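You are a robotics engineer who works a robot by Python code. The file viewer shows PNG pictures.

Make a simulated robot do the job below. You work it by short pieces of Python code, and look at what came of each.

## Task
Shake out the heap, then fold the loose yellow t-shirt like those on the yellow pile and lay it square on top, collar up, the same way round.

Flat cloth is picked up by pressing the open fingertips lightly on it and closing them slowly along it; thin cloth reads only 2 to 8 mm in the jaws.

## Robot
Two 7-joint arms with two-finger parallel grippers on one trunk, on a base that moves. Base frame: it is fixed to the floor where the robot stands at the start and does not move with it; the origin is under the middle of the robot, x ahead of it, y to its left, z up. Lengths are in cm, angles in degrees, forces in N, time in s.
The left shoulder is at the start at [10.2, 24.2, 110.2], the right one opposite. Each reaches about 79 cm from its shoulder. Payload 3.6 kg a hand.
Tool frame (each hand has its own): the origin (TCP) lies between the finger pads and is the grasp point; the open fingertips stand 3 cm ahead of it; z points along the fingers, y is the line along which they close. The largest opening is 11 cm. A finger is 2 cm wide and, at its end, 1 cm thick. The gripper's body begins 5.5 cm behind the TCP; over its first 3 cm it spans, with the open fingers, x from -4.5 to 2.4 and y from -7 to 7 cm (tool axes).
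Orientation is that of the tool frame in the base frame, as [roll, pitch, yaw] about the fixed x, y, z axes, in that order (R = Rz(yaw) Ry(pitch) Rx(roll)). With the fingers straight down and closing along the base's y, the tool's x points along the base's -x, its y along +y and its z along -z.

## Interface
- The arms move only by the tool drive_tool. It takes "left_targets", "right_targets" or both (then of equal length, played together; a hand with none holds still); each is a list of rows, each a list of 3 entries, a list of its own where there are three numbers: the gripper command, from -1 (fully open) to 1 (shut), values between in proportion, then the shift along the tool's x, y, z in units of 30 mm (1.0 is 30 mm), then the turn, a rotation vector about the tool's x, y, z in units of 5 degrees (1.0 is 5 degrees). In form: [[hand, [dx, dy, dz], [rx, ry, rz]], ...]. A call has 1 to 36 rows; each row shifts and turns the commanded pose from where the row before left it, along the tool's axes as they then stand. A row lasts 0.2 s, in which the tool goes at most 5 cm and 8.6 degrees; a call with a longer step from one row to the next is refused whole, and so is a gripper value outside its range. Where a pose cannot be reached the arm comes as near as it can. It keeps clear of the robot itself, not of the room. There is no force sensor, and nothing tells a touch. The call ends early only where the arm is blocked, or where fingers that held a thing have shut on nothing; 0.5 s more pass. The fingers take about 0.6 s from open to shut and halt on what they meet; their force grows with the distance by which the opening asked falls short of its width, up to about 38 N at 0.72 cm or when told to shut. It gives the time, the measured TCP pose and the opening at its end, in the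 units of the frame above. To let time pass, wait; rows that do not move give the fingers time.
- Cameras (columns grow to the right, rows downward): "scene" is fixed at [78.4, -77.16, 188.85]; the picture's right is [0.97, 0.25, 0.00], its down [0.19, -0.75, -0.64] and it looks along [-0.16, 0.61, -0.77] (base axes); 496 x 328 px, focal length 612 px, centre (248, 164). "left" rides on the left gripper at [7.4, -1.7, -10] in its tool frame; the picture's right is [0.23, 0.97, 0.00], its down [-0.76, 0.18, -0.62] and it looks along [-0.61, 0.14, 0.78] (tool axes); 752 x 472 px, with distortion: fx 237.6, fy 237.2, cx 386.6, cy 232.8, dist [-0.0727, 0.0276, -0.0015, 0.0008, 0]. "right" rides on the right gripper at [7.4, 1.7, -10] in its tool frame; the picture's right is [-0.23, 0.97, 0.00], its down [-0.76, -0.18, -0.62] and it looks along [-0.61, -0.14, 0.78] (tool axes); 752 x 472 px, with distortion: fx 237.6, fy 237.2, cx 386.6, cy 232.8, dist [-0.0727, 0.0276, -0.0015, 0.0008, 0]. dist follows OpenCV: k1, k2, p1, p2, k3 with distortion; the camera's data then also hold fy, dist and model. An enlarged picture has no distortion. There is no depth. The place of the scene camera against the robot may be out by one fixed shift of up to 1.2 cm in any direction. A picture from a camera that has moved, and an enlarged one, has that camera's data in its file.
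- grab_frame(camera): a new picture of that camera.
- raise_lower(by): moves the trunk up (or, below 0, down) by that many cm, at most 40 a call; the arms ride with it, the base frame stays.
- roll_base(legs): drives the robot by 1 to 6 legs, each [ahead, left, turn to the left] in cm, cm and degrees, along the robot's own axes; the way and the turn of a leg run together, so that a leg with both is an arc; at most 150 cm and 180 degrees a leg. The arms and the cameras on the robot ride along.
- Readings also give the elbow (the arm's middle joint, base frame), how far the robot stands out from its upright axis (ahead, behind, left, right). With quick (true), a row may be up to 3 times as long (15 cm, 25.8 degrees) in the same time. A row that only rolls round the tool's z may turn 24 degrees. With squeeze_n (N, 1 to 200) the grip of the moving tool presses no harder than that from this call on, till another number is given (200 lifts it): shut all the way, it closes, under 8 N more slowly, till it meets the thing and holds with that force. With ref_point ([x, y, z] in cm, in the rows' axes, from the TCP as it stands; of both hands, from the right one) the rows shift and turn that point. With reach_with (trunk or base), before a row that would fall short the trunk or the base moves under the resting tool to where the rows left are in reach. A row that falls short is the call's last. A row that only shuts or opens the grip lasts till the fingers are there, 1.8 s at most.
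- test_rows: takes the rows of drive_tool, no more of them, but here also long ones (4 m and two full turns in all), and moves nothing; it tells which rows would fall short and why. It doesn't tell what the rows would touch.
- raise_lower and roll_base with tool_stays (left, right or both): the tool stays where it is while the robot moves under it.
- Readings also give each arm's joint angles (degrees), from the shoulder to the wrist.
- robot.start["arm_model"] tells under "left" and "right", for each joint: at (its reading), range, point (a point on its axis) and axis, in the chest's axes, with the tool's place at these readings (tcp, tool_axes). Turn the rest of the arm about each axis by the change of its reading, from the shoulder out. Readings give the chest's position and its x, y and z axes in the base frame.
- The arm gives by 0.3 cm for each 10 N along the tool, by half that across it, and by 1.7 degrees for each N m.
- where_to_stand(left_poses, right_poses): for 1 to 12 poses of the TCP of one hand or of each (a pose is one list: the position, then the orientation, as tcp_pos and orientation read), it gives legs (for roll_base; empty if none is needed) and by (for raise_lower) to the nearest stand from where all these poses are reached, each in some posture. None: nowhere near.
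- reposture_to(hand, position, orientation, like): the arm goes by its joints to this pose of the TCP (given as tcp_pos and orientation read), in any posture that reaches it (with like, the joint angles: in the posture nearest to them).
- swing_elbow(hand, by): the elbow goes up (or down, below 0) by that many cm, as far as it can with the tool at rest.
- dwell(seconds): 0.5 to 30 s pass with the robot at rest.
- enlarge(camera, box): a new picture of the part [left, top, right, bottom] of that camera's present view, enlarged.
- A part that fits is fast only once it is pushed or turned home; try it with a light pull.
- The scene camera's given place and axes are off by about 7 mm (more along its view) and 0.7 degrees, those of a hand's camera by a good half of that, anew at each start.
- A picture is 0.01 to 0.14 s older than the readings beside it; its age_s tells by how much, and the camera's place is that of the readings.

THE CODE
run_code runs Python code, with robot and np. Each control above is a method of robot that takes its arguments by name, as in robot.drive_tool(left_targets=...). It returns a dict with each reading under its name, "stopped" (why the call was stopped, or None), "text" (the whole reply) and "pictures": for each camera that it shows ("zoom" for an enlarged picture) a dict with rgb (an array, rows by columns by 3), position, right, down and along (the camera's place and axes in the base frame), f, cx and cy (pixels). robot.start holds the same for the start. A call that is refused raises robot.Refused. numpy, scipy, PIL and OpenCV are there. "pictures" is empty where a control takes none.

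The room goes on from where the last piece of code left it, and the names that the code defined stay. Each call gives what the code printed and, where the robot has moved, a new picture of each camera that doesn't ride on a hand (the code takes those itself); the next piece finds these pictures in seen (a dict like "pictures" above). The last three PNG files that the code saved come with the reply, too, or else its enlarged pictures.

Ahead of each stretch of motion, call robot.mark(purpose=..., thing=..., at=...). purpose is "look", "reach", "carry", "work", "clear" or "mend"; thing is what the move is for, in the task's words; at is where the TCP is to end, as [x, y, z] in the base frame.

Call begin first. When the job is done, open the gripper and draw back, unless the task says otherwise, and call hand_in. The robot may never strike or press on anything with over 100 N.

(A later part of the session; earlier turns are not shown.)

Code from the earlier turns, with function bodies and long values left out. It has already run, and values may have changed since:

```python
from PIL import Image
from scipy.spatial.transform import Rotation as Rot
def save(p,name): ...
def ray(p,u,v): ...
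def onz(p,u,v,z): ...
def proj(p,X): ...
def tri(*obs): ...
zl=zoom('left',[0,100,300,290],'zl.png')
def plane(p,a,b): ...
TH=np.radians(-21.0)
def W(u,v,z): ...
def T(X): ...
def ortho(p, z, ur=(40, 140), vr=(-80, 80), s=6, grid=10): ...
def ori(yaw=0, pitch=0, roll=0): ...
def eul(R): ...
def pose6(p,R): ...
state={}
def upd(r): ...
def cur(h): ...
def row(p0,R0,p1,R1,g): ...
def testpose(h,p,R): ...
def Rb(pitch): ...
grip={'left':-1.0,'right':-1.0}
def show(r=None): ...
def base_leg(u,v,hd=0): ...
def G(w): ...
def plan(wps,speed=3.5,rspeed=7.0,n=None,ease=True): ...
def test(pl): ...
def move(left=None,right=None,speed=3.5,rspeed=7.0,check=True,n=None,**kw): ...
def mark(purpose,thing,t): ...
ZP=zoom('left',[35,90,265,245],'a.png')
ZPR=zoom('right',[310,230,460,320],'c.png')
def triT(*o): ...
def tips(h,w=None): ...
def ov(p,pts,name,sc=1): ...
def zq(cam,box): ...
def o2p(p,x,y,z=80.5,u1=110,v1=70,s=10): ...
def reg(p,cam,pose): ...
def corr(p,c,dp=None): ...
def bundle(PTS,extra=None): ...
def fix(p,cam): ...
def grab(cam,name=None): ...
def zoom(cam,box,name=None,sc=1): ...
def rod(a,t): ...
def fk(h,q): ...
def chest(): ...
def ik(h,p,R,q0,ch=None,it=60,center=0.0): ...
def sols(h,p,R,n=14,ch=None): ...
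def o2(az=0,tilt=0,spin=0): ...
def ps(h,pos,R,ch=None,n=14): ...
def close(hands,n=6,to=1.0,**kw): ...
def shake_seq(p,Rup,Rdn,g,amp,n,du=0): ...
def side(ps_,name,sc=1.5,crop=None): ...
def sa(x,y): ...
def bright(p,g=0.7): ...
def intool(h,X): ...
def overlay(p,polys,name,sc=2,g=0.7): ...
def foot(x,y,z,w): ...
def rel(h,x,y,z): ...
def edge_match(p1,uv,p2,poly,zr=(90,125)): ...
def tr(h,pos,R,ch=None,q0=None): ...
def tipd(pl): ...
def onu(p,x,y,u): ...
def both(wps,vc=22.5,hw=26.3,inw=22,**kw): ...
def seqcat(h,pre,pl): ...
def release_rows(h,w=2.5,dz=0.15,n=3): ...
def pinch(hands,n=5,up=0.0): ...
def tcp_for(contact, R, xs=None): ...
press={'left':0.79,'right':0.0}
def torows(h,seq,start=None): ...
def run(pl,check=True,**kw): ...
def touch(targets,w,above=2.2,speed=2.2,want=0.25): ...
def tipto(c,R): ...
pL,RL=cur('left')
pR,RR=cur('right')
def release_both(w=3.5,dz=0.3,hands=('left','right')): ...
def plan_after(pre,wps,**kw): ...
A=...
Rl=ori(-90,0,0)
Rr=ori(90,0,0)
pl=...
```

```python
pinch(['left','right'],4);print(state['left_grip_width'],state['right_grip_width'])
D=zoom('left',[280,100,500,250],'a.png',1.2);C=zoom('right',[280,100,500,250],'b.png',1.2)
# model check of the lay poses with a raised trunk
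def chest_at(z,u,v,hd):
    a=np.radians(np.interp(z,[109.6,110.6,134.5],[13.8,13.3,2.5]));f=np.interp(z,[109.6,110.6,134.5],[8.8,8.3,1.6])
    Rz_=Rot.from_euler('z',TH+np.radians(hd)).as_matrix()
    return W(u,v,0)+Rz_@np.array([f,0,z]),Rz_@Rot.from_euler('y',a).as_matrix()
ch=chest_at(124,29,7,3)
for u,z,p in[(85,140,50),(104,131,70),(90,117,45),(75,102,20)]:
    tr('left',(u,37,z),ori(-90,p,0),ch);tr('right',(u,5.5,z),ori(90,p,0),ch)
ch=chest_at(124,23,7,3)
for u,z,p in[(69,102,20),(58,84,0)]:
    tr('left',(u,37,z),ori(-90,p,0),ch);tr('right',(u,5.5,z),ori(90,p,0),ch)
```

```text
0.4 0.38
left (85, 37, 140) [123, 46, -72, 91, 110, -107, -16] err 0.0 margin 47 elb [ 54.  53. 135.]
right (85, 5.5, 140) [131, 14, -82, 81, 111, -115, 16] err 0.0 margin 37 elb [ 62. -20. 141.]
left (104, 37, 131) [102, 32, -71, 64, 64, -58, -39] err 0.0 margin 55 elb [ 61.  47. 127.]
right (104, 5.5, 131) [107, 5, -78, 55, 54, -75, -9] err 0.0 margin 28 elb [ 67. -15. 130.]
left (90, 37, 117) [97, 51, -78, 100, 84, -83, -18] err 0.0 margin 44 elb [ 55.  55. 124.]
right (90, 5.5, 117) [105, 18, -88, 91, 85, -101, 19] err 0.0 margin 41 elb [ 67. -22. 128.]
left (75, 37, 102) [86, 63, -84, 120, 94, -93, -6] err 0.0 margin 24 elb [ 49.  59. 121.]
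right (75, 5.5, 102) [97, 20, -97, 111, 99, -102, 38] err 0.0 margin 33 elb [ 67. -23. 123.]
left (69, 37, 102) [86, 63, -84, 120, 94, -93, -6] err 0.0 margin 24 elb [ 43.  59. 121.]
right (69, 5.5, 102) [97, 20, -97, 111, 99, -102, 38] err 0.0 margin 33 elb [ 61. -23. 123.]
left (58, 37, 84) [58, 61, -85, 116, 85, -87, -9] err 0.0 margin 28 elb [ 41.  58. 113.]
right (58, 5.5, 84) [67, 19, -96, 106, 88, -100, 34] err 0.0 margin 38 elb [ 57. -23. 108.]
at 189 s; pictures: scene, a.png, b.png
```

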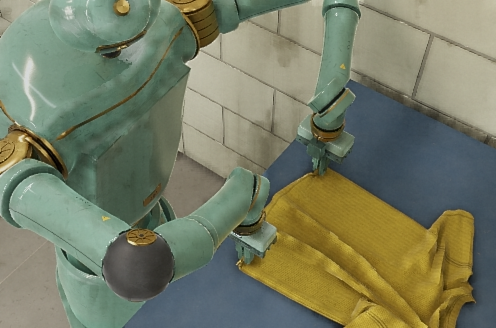

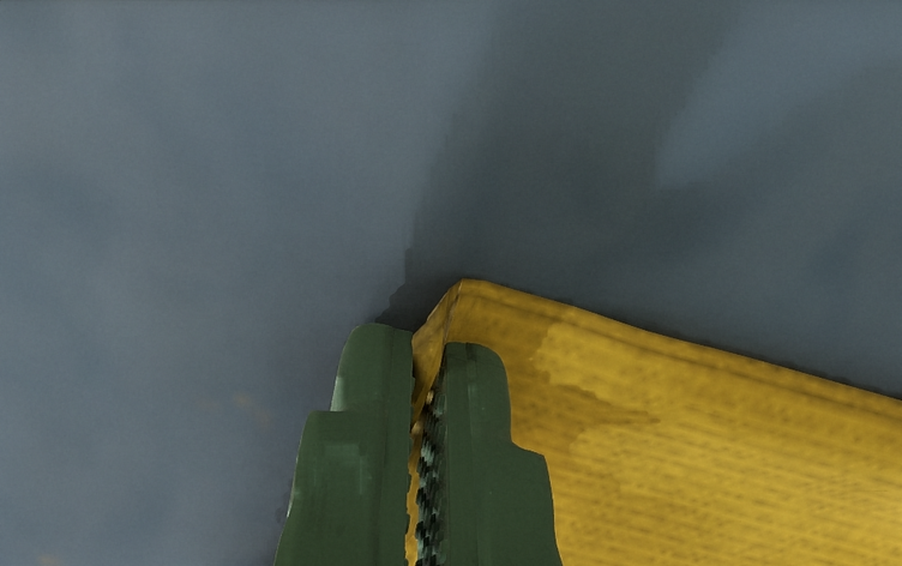

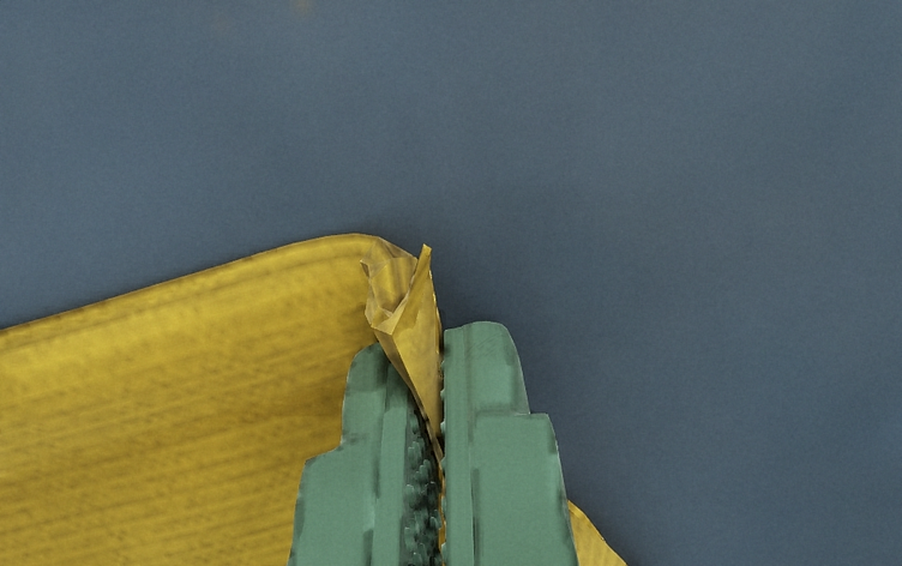

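```python
DZL=0.45
def hem(wps,vc=21,hw=14.9,**kw):
    return plan({'left':[((u,vc+hw,z+DZL),ori(-90,p,0)) for u,z,p in wps],'right':[((u,vc-hw,z),ori(90,p,0)) for u,z,p in wps]},**kw)
mark('work','shake out the loose yellow t-shirt',(90,36,141))
pl=hem([(66,92,5),(75,110,25),(84,123,48)],speed=3.5)
if run(pl):
    r=upd(robot.raise_lower(by=17));show()
    r=upd(robot.roll_base(legs=[[5,0,0]]));show()
    A=zoom('scene',[200,0,496,260],'a.png',2.6);Lp=grab('left','l.png');Rp=grab('right','r.png')
```

```text
left T [ 84.3  35.9 140.1] fing [ 0.74  0.01 -0.67] y [0.67 0.   0.74] w 0.35 elb [ 51.  49. 136.] q [114.9, 37.1, -70.5, 76.1, 102.1, -103.4, -23.9]
right T [ 84.5   6.  139.7] fing [ 0.74 -0.   -0.67] y [-0.67 -0.   -0.74] w 0.38 elb [ 57. -17. 142.] q [123.1, 8.3, -83.6, 65.3, 103.1, -105.4, 2.0]
t 194.9 base [23.7  7.1] 3.0 out [66.0, 32.0, 48.0, 33.0] chest [ 26.3   7.2 126.6] [-37.9, 38.4] stopped None
left T [ 89.   36.1 140.3] fing [ 0.74  0.01 -0.67] y [ 0.67 -0.    0.74] w 0.35 elb [ 56.  49. 136.] q [115.0, 37.0, -70.5, 75.8, 102.3, -103.5, -24.1]
right T [ 89.2   6.3 139.8] fing [ 0.74 -0.   -0.67] y [-0.67 -0.   -0.74] w 0.38 elb [ 62. -17. 142.] q [123.2, 8.2, -83.6, 65.3, 103.2, -105.4, 2.0]
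t 196.4 base [28.1  7.6] 2.9 out [66.0, 30.0, 48.0, 33.0] chest [ 31.    7.5 126.6] [-38.0, 38.3] stopped None
at 197 s; pictures: scene, a.png, l.png, r.png
```

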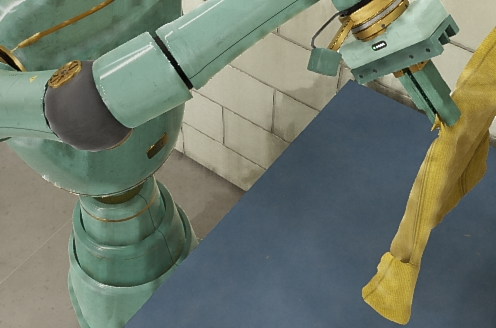

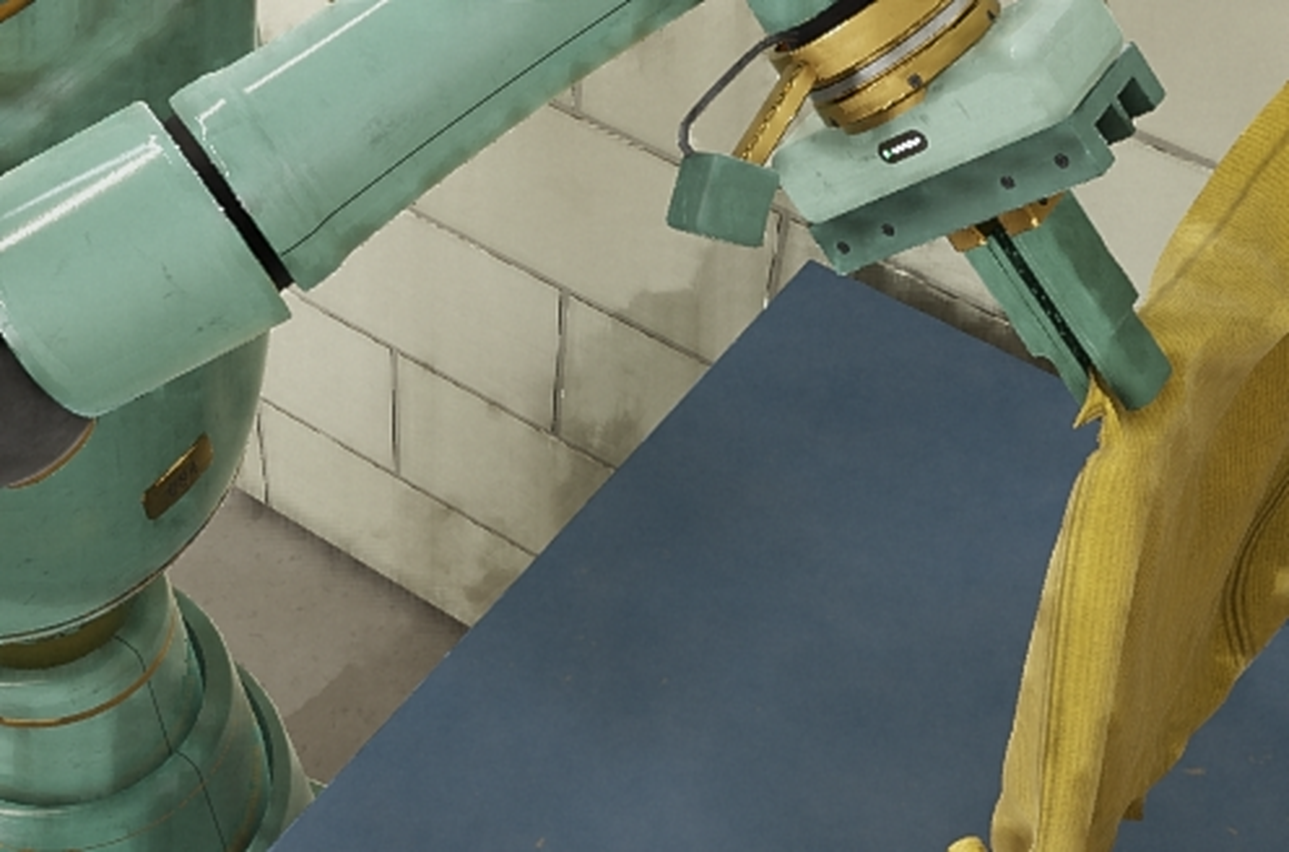

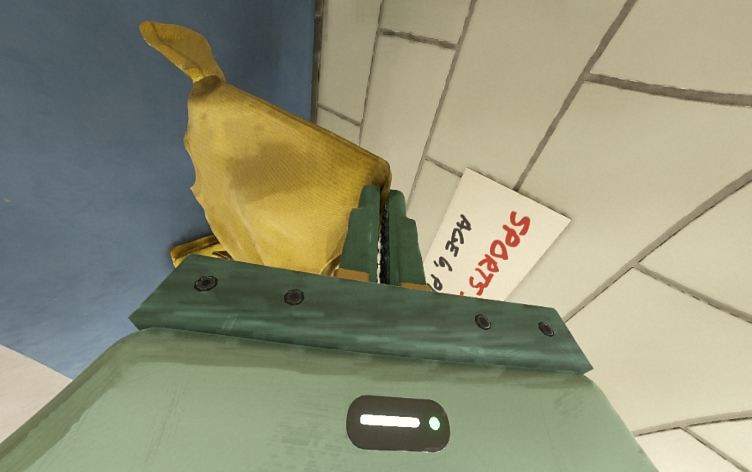

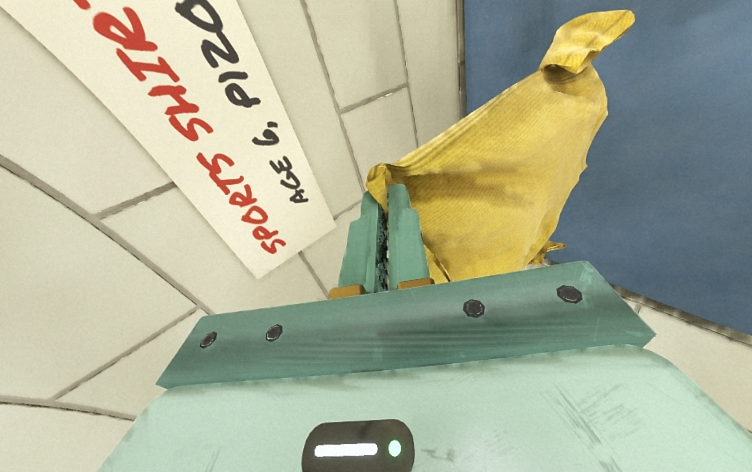

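```python
D=zoom('left',[120,10,420,290],'a.png',1.6);C=zoom('right',[360,0,660,290],'b.png',1.6);A=zoom('scene',[330,20,496,328],'c.png',2.6)
```

```text
at 201 s; pictures: a.png, b.png, c.png
```

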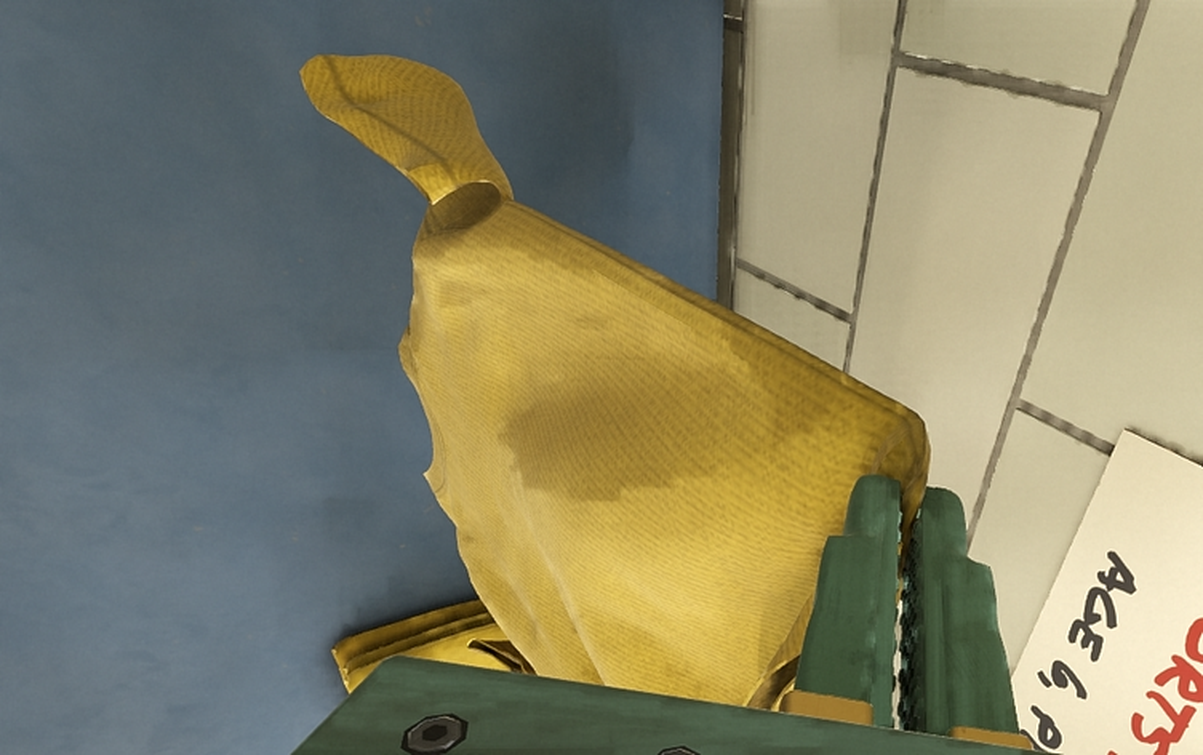

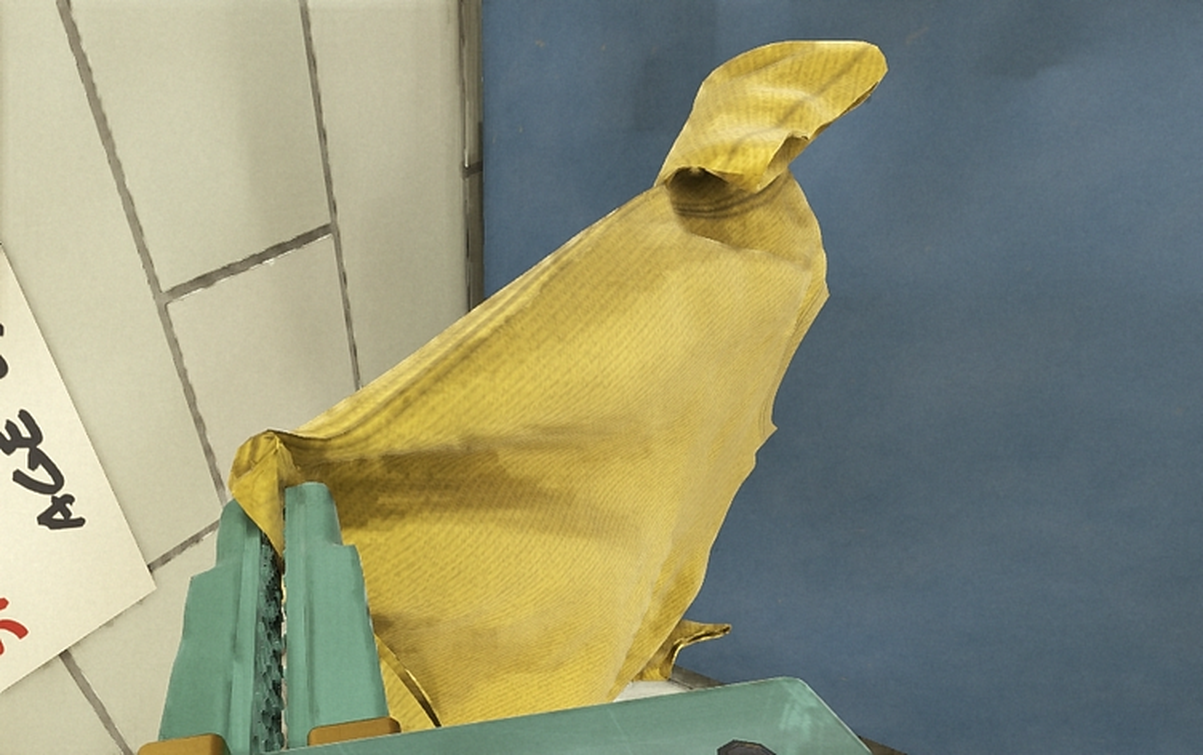

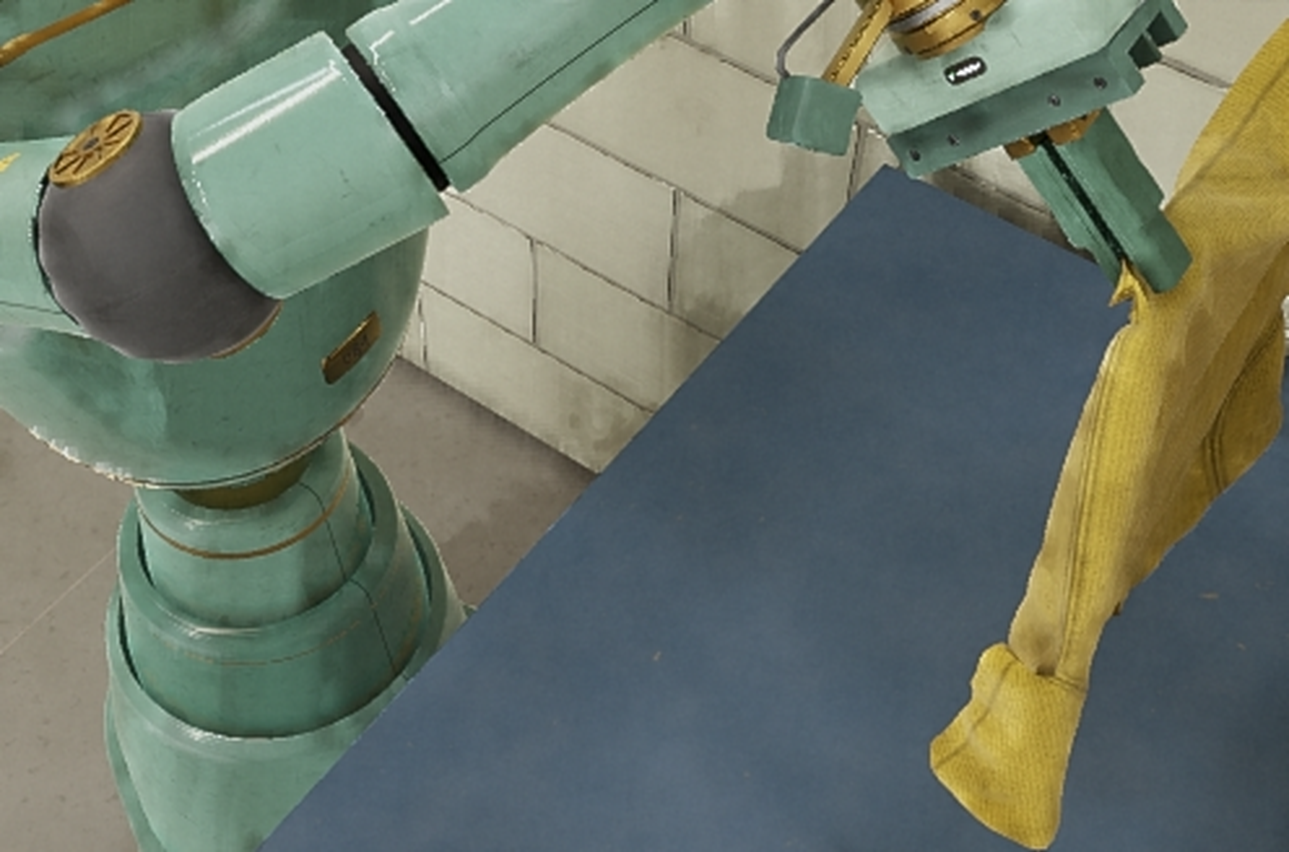

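```python
def hp(u,z,p,vc=21.2,hw=15.1): return {'left':(W(u,vc+hw,z+DZL),ori(-90,p,0),1.0),'right':(W(u,vc-hw,z),ori(90,p,0),1.0)}
steps=[hp(90,144,52),hp(90,147,55),hp(90,137,45),hp(90,147,55),hp(90,137,45),hp(90,145,53),hp(90,143,52),hp(90,143,52)]
pl={h:[s[h] for s in steps] for h in('left','right')}
if run(pl,quick=True):
    upd(robot.dwell(seconds=0.6));show()
    D=zoom('left',[100,0,420,290],'a.png',1.5);C=zoom('right',[360,0,680,290],'b.png',1.5)
```

```text
left T [ 90.3  36.3 143.3] fing [ 0.79  0.   -0.62] y [ 0.62 -0.    0.79] w 0.35 elb [ 56.  48. 137.] q [116.4, 34.7, -68.4, 70.9, 98.8, -100.8, -28.2]
right T [ 90.2   6.1 142.9] fing [ 0.79 -0.   -0.62] y [-0.62 -0.   -0.79] w 0.38 elb [ 61. -16. 142.] q [124.1, 6.7, -81.0, 61.1, 98.6, -104.2, -1.7]
t 205.7 base [28.1  7.6] 2.9 out [67.0, 30.0, 47.0, 32.0] chest [ 31.1   7.4 126.5] [-38.0, 38.3] stopped None
at 206 s; pictures: scene, a.png, b.png
```

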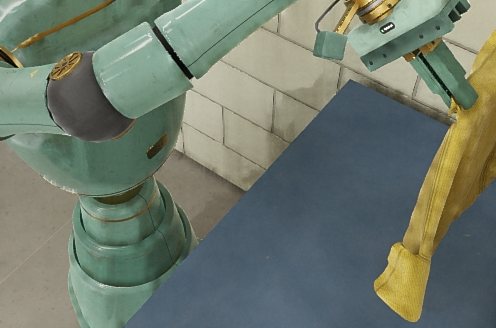

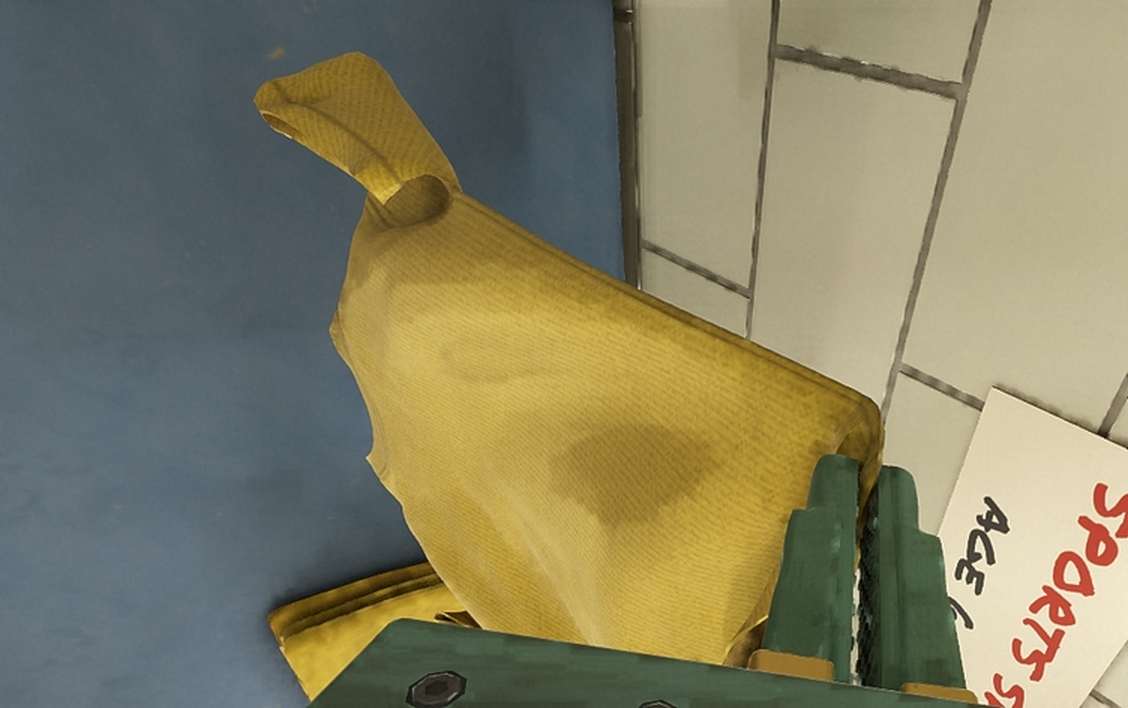

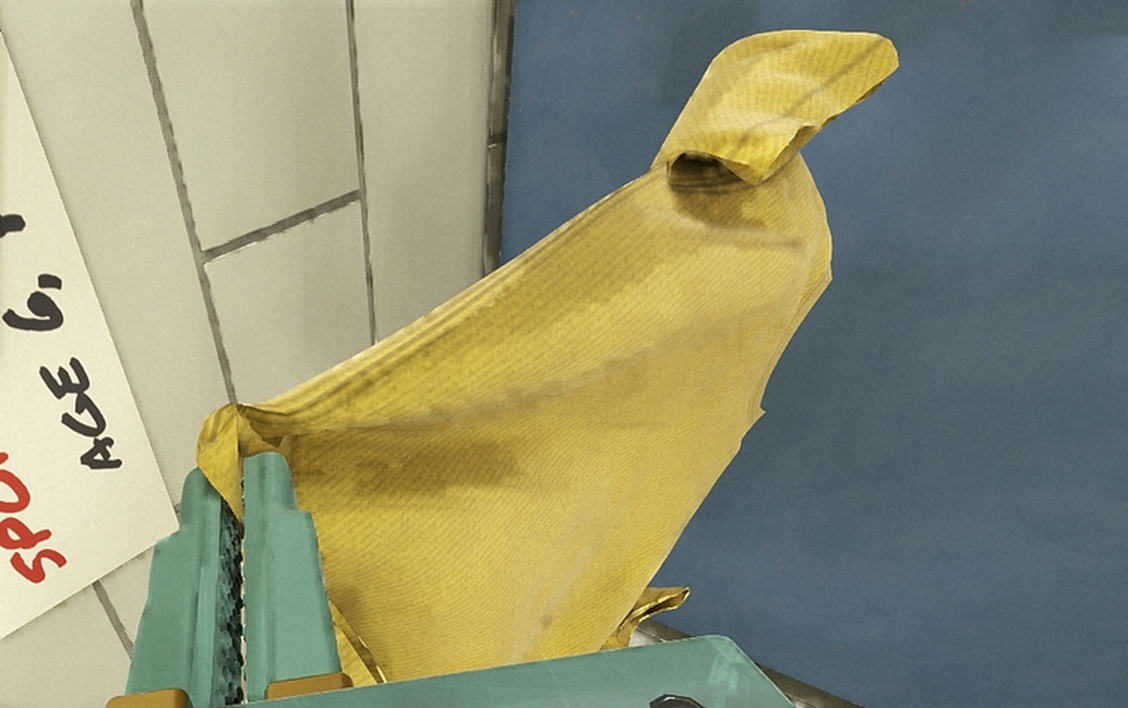

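```python
print(triT((D,333/1.5,330/1.5),(C,765/1.5,412/1.5)),triT((D,368/1.5,460/1.5),(C,830/1.5,280/1.5)))
S=grab('scene');print('R cuff',triT((C,897/1.5,60/1.5),(S,374,290)))
pl=hem([(100,139,64),(105,133,72),(102.5,128,68),(96,122,56),(85,112,38),(74,102,20)],vc=21.4,hw=15.1,speed=2.6)
print(test(pl),len(pl['left']))
```

```text
(array([92.18, 24.7 , 95.65]), [0.6, 0.6]) (array([91.34, 15.03, 96.65]), [0.62, 0.62])
R cuff (array([ 90.75,   3.87, 102.04]), [0.32, 0.32])
every row is in reach 27
at 206 s; pictures: scene
```

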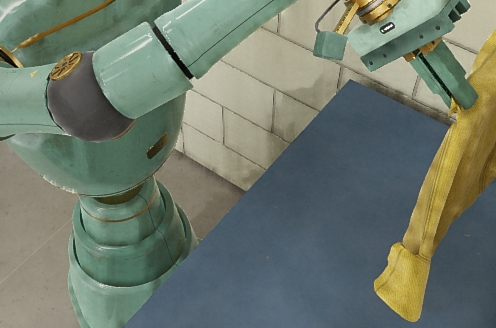

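```python
mark('carry','lay the loose yellow t-shirt flat',(58.5,36.5,84))
pl=hem([(100,138,64),(105.3,130,73),(103,126,69),(96,120,57),(85,110,38),(74,100,20)],vc=21.4,hw=15.1,speed=2.5)
if run(pl):
    show();S=grab('scene','b.png')
    r=upd(robot.roll_base(legs=[[-6,0,0]]));show()
    A=zoom('scene',[230,140,496,328],'a.png',2.6)
```

```text
left T [ 73.9  36.5 100.5] fing [ 0.35  0.   -0.94] y [0.94 0.   0.35] w 0.35 elb [ 48.  58. 121.] q [77.5, 59.3, -84.4, 116.2, 86.6, -88.1, -7.1]
right T [ 73.8   6.4 100.1] fing [ 0.34 -0.   -0.94] y [-0.94  0.   -0.34] w 0.35 elb [ 65. -22. 124.] q [91.8, 17.7, -102.1, 105.3, 91.9, -95.1, 34.1]
t 213.0 base [28.1  7.6] 2.9 out [51.0, 30.0, 56.0, 37.0] chest [ 31.1   7.5 126.6] [-38.0, 38.3] stopped None
left T [ 68.1  36.2 100.6] fing [ 0.34 -0.   -0.94] y [0.94 0.   0.34] w 0.35 elb [ 42.  58. 121.] q [77.6, 59.4, -84.3, 116.1, 87.1, -88.0, -7.4]
right T [ 68.    6.1 100. ] fing [ 0.34 -0.   -0.94] y [-0.94  0.   -0.34] w 0.35 elb [ 59. -22. 124.] q [91.8, 17.7, -102.1, 105.2, 91.9, -95.1, 34.1]
t 214.7 base [22.4  7.3] 3.1 out [51.0, 31.0, 56.0, 37.0] chest [ 25.3   7.2 126.6] [-38.0, 38.3] stopped None
at 215 s; pictures: scene, b.png, a.png
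```

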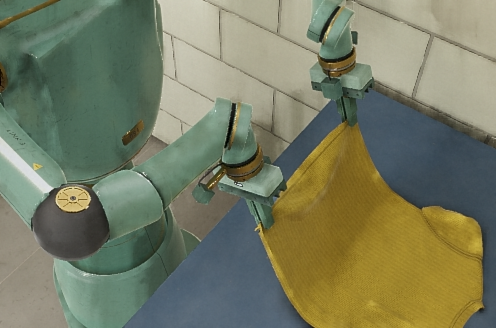

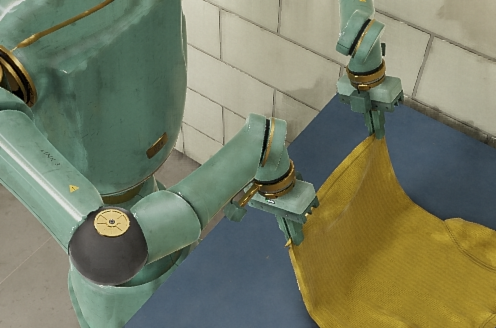

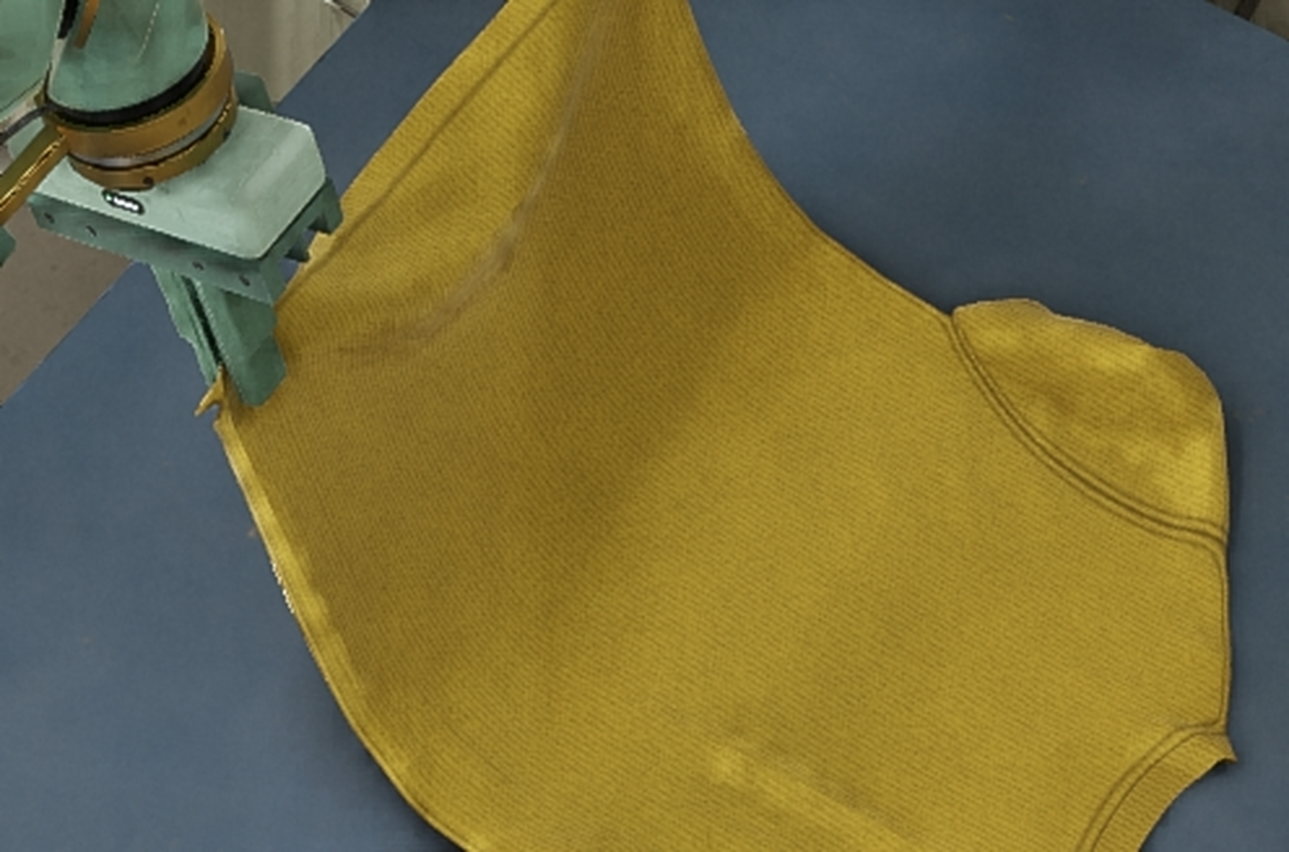

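```python
pl=hem([(62,91,10),(58.5,83.6,0)],vc=21.2,hw=15.15,speed=2.2)
if run(pl):
    show()
    A=zoom('scene',[200,130,496,328],'a.png',2.6);ortho(A,80.5,ur=(50,110),vr=(-8,55),s=14,grid=5).save('b.png')
```

```text
left T [58.4 36.4 84. ] fing [ 0. -0. -1.] y [1. 0. 0.] w 0.35 elb [ 41.  56. 115.] q [60.9, 55.6, -92.0, 107.1, 84.0, -80.0, -12.3]
right T [58.4  6.  83.6] fing [-0. -0. -1.] y [-1. -0.  0.] w 0.35 elb [ 57. -21. 113.] q [71.7, 14.8, -107.5, 95.4, 88.1, -83.4, 25.6]
t 218.6 base [22.4  7.3] 3.1 out [43.0, 31.0, 55.0, 36.0] chest [ 25.2   7.2 126.6] [-38.0, 38.3] stopped None
at 219 s; pictures: scene, a.png, b.png
```

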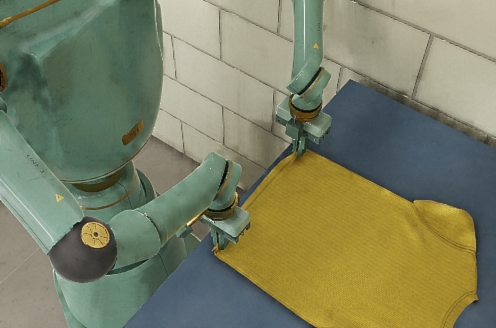

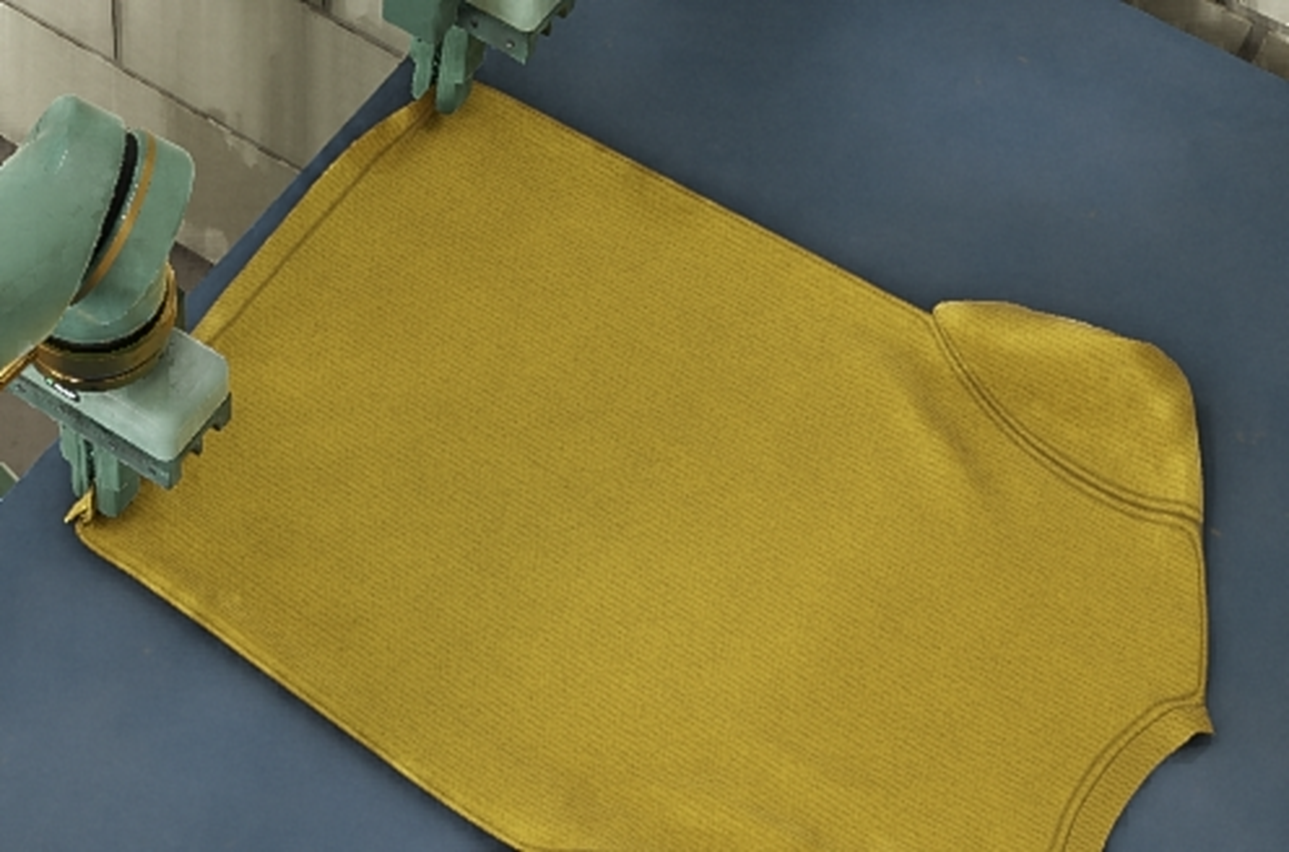

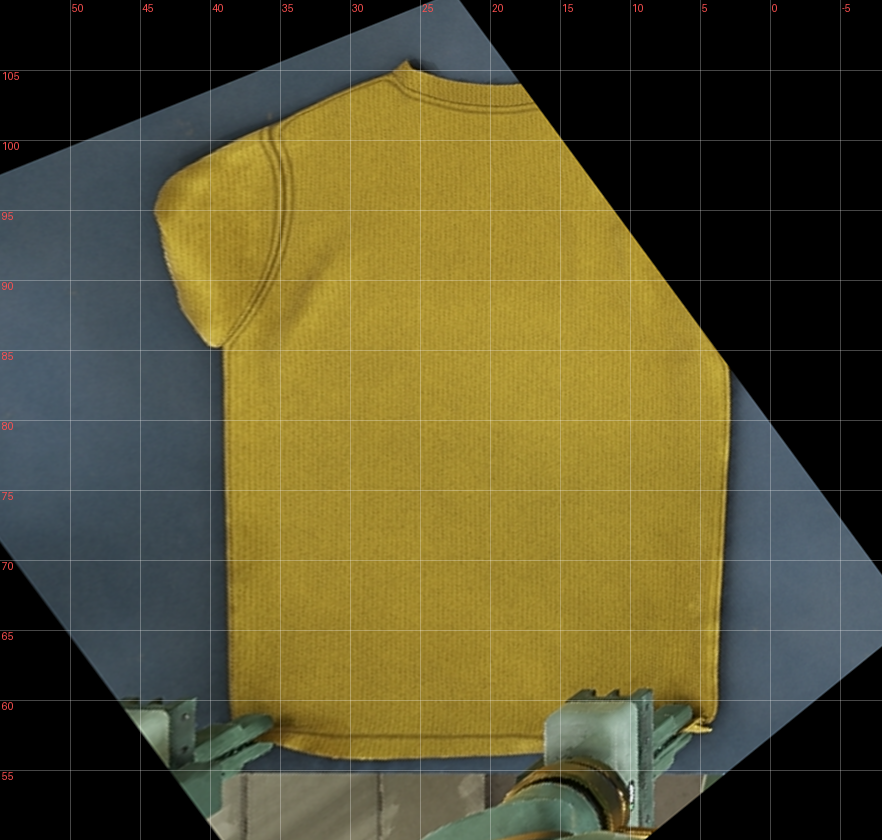

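```python
mark('reach','right sleeve of the loose yellow t-shirt',(95,-1,84))
pl=plan_after(release_both(4.0,0.3,('left',)),{'left':[((59.5,36,90),None,G(4.5)),((73,28,108),ori(-50,18,0),G(5))]},speed=3.5)
if run(pl):
    r=upd(robot.roll_base(legs=[base_leg(24.5,5,-11)],tool_stays='right'));show()
    if not r['stopped']:
        r=upd(robot.raise_lower(by=-14,tool_stays='both'));show()
    Lp=grab('left','l.png')
```

```text
left T [ 78.7  12.3 108. ] fing [ 0.3  -0.07 -0.95] y [0.87 0.44 0.24] w 4.85 elb [ 62.  41. 125.] q [91.7, 41.5, -86.3, 104.4, 103.4, -100.4, 41.0]
right T [58.5  5.9 83.6] fing [-0. -0. -1.] y [-1.  0.  0.] w 0.35 elb [ 52. -21. 112.] q [69.2, -3.8, -107.2, 82.6, 90.7, -86.8, 18.2]
t 224.5 base [24.1  5.2] -11.2 out [56.0, 33.0, 49.0, 30.0] chest [ 27.3   4.1 126.6] [-37.9, 38.4] stopped None
left T [ 78.7  12.4 108.1] fing [ 0.3  -0.07 -0.95] y [0.87 0.44 0.24] w 4.85 elb [ 65.  41. 119.] q [117.5, 43.2, -83.4, 108.9, 129.1, -116.1, 51.2]
right T [58.4  5.9 83.7] fing [ 0. -0. -1.] y [-1.  0. -0.] w 0.35 elb [ 59. -23. 107.] q [92.8, -2.6, -100.4, 105.1, 109.2, -99.9, 38.9]
t 227.2 base [24.1  5.2] -11.1 out [56.0, 33.0, 50.0, 30.0] chest [ 31.5   3.2 112.7] [-23.9, 52.4] stopped None
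at 227 s; pictures: scene, l.png
```

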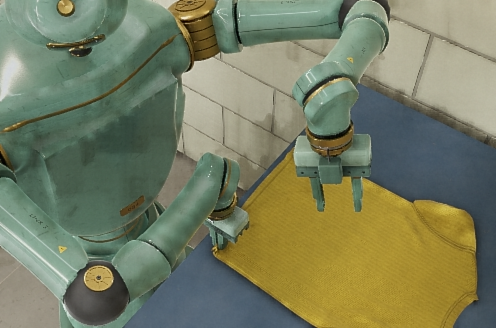

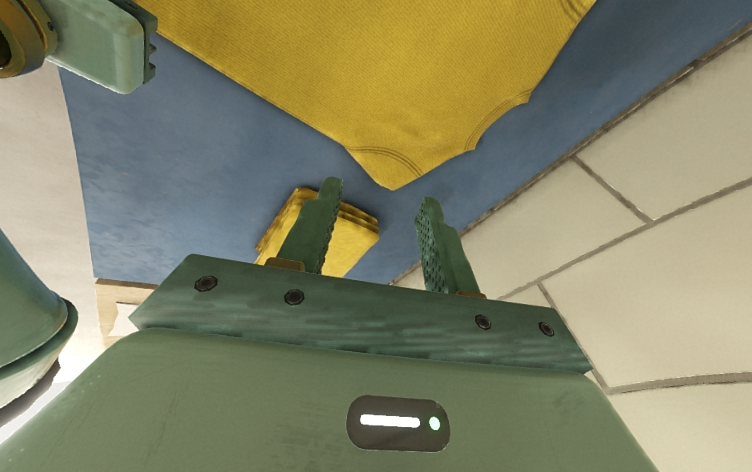

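```python
D=zoom('left',[320,110,460,200],'a.png',1.6);ortho(Lp,80.6,ur=(60,112),vr=(-15,45),s=15,grid=5).save('b.png')
A=zoom('scene',[400,190,496,260],'c.png',2.2)
```

```text
at 227 s; pictures: a.png, b.png, c.png
```

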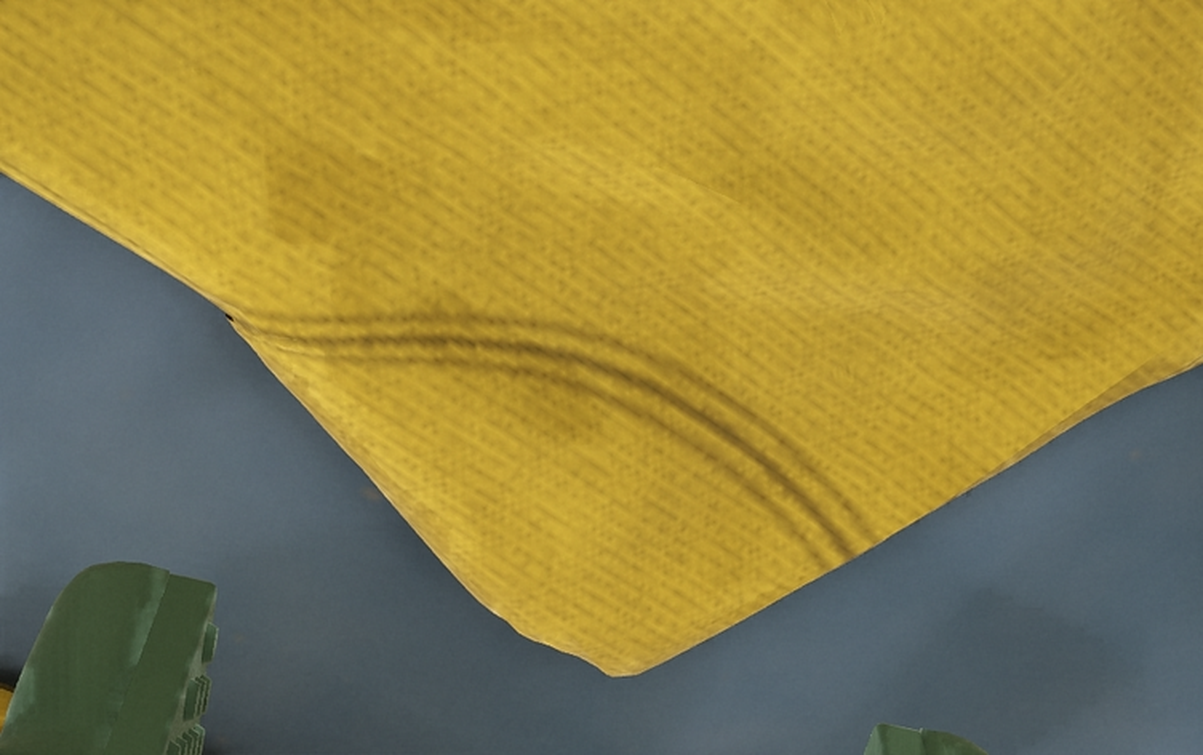

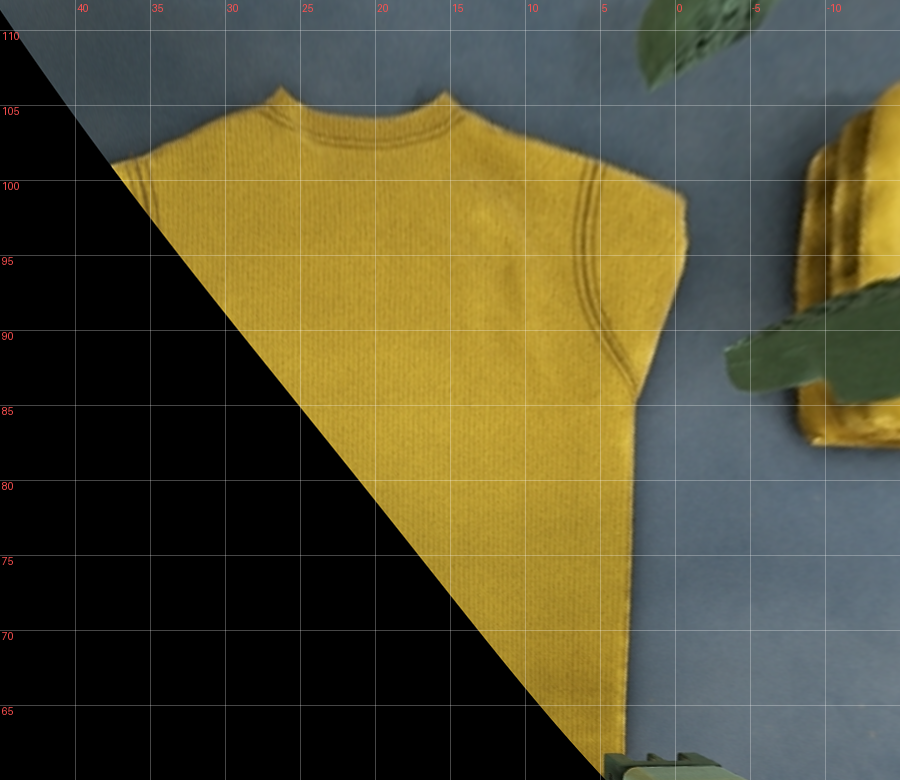

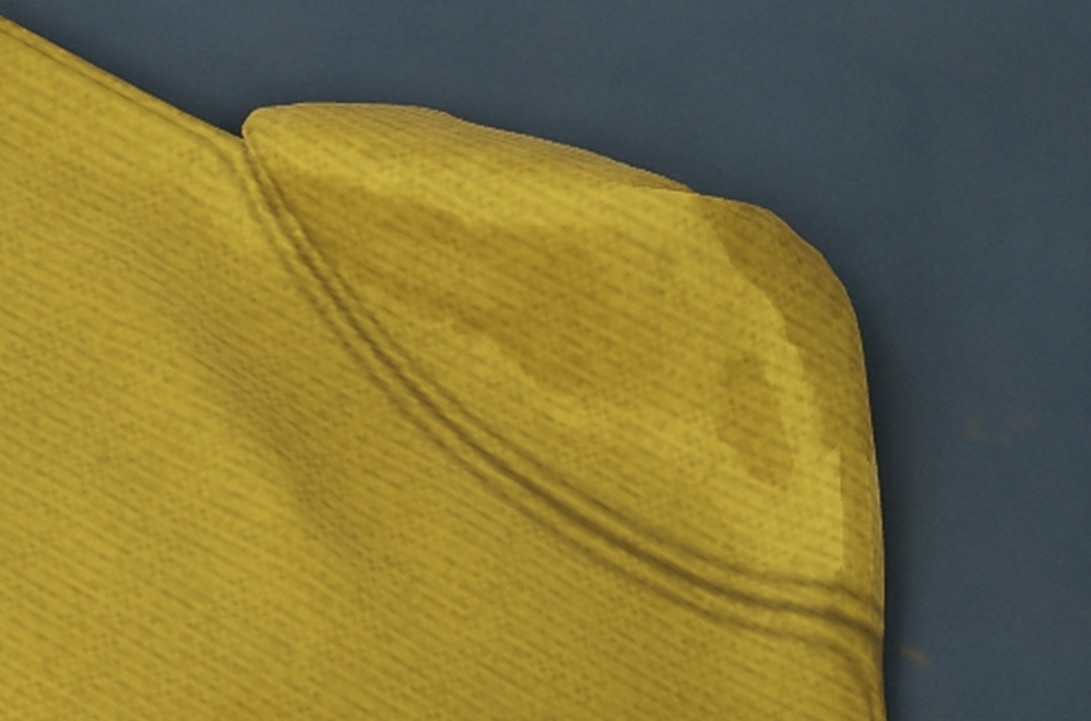

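```python
ZPc=fix(ZP,'left');zlc=fix(zl,'left');ZPRc=fix(ZPR,'right')
print(triT((ZPc,78,103),(ZPRc,86,330)),triT((ZPc,533,188),(ZPRc,625,240),(zlc,283,243)))
a=ortho(ZPc,85.4,ur=(78,108),vr=(-38,-4),s=22,grid=2);b=ortho(zlc,85.4,ur=(78,108),vr=(-38,-4),s=22,grid=2)
c=Image.new('RGB',(a.width*2,a.height));c.paste(a,(0,0));c.paste(b,(a.width,0));c.save('a.png')
```

```text
(array([ 82.24, -30.8 ,  85.58]), [0.23, 0.23]) (array([ 82.24, -10.15,  84.69]), [0.11, 0.16, 0.13])
at 227 s; pictures: a.png
```

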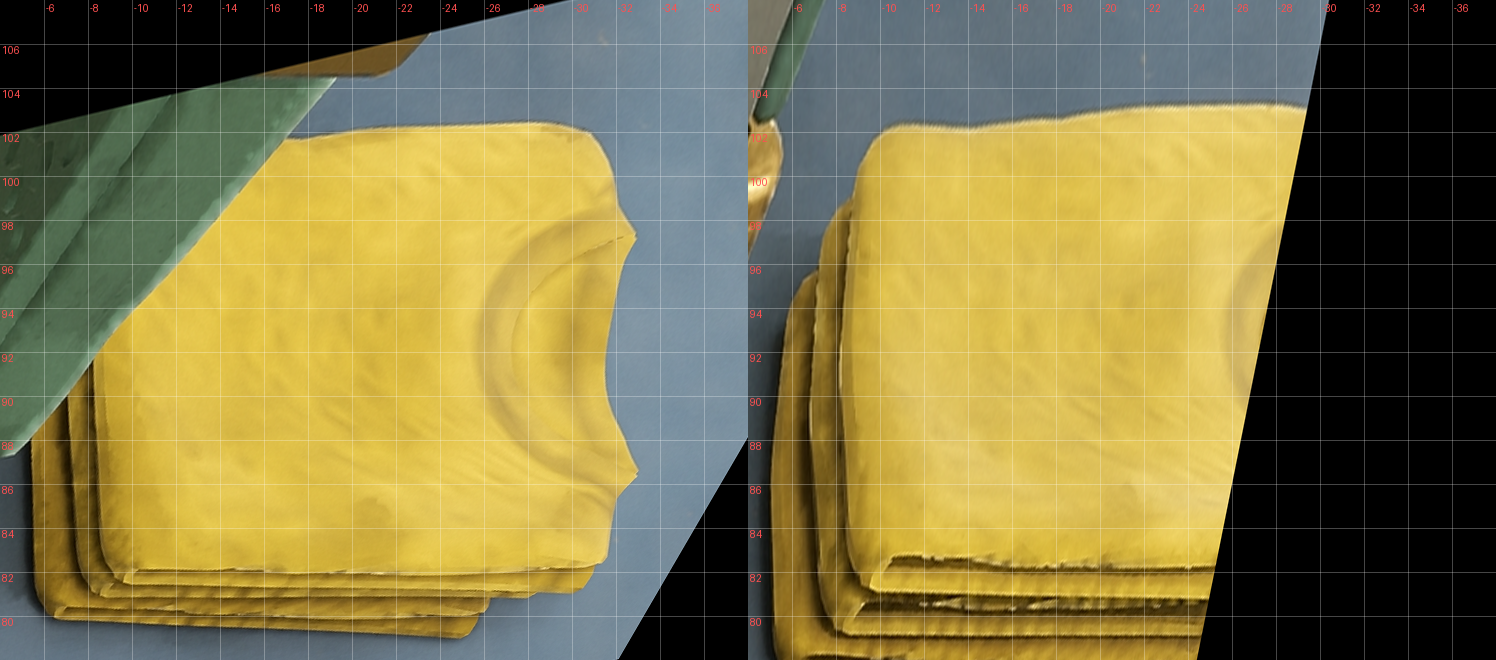

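```python
Rl=o2(-10,28);tc=tcp_for((96.3,0.3,80.15),Rl)
pl=plan({'left':[((91,2.5,93),o2(-18,26),G(4.6)),((tc[0],tc[1],tc[2]+3),Rl),(tc,None)]},speed=3.2)
if run(pl):
    show();print(press)
    D=zoom('left',[280,100,500,250],'a.png',1.4)
```

```text
left T [95.7  0.5 83.6] fing [ 0.47 -0.08 -0.88] y [0.17 0.98 0.01] w 4.55 elb [ 68.  24. 105.] q [88.0, 11.2, -87.8, 54.9, 77.3, -74.5, 73.3]
right T [58.3  6.  83.7] fing [ 0. -0. -1.] y [-1.  0. -0.] w 0.35 elb [ 59. -23. 107.] q [92.7, -2.6, -100.4, 105.0, 109.0, -99.9, 38.8]
t 230.2 base [24.1  5.1] -11.1 out [73.0, 33.0, 34.0, 30.0] chest [ 31.3   3.3 112.7] [-23.9, 52.4] stopped None
{'left': 0.33863281491591124, 'right': 0.0}
at 230 s; pictures: scene, a.png
```

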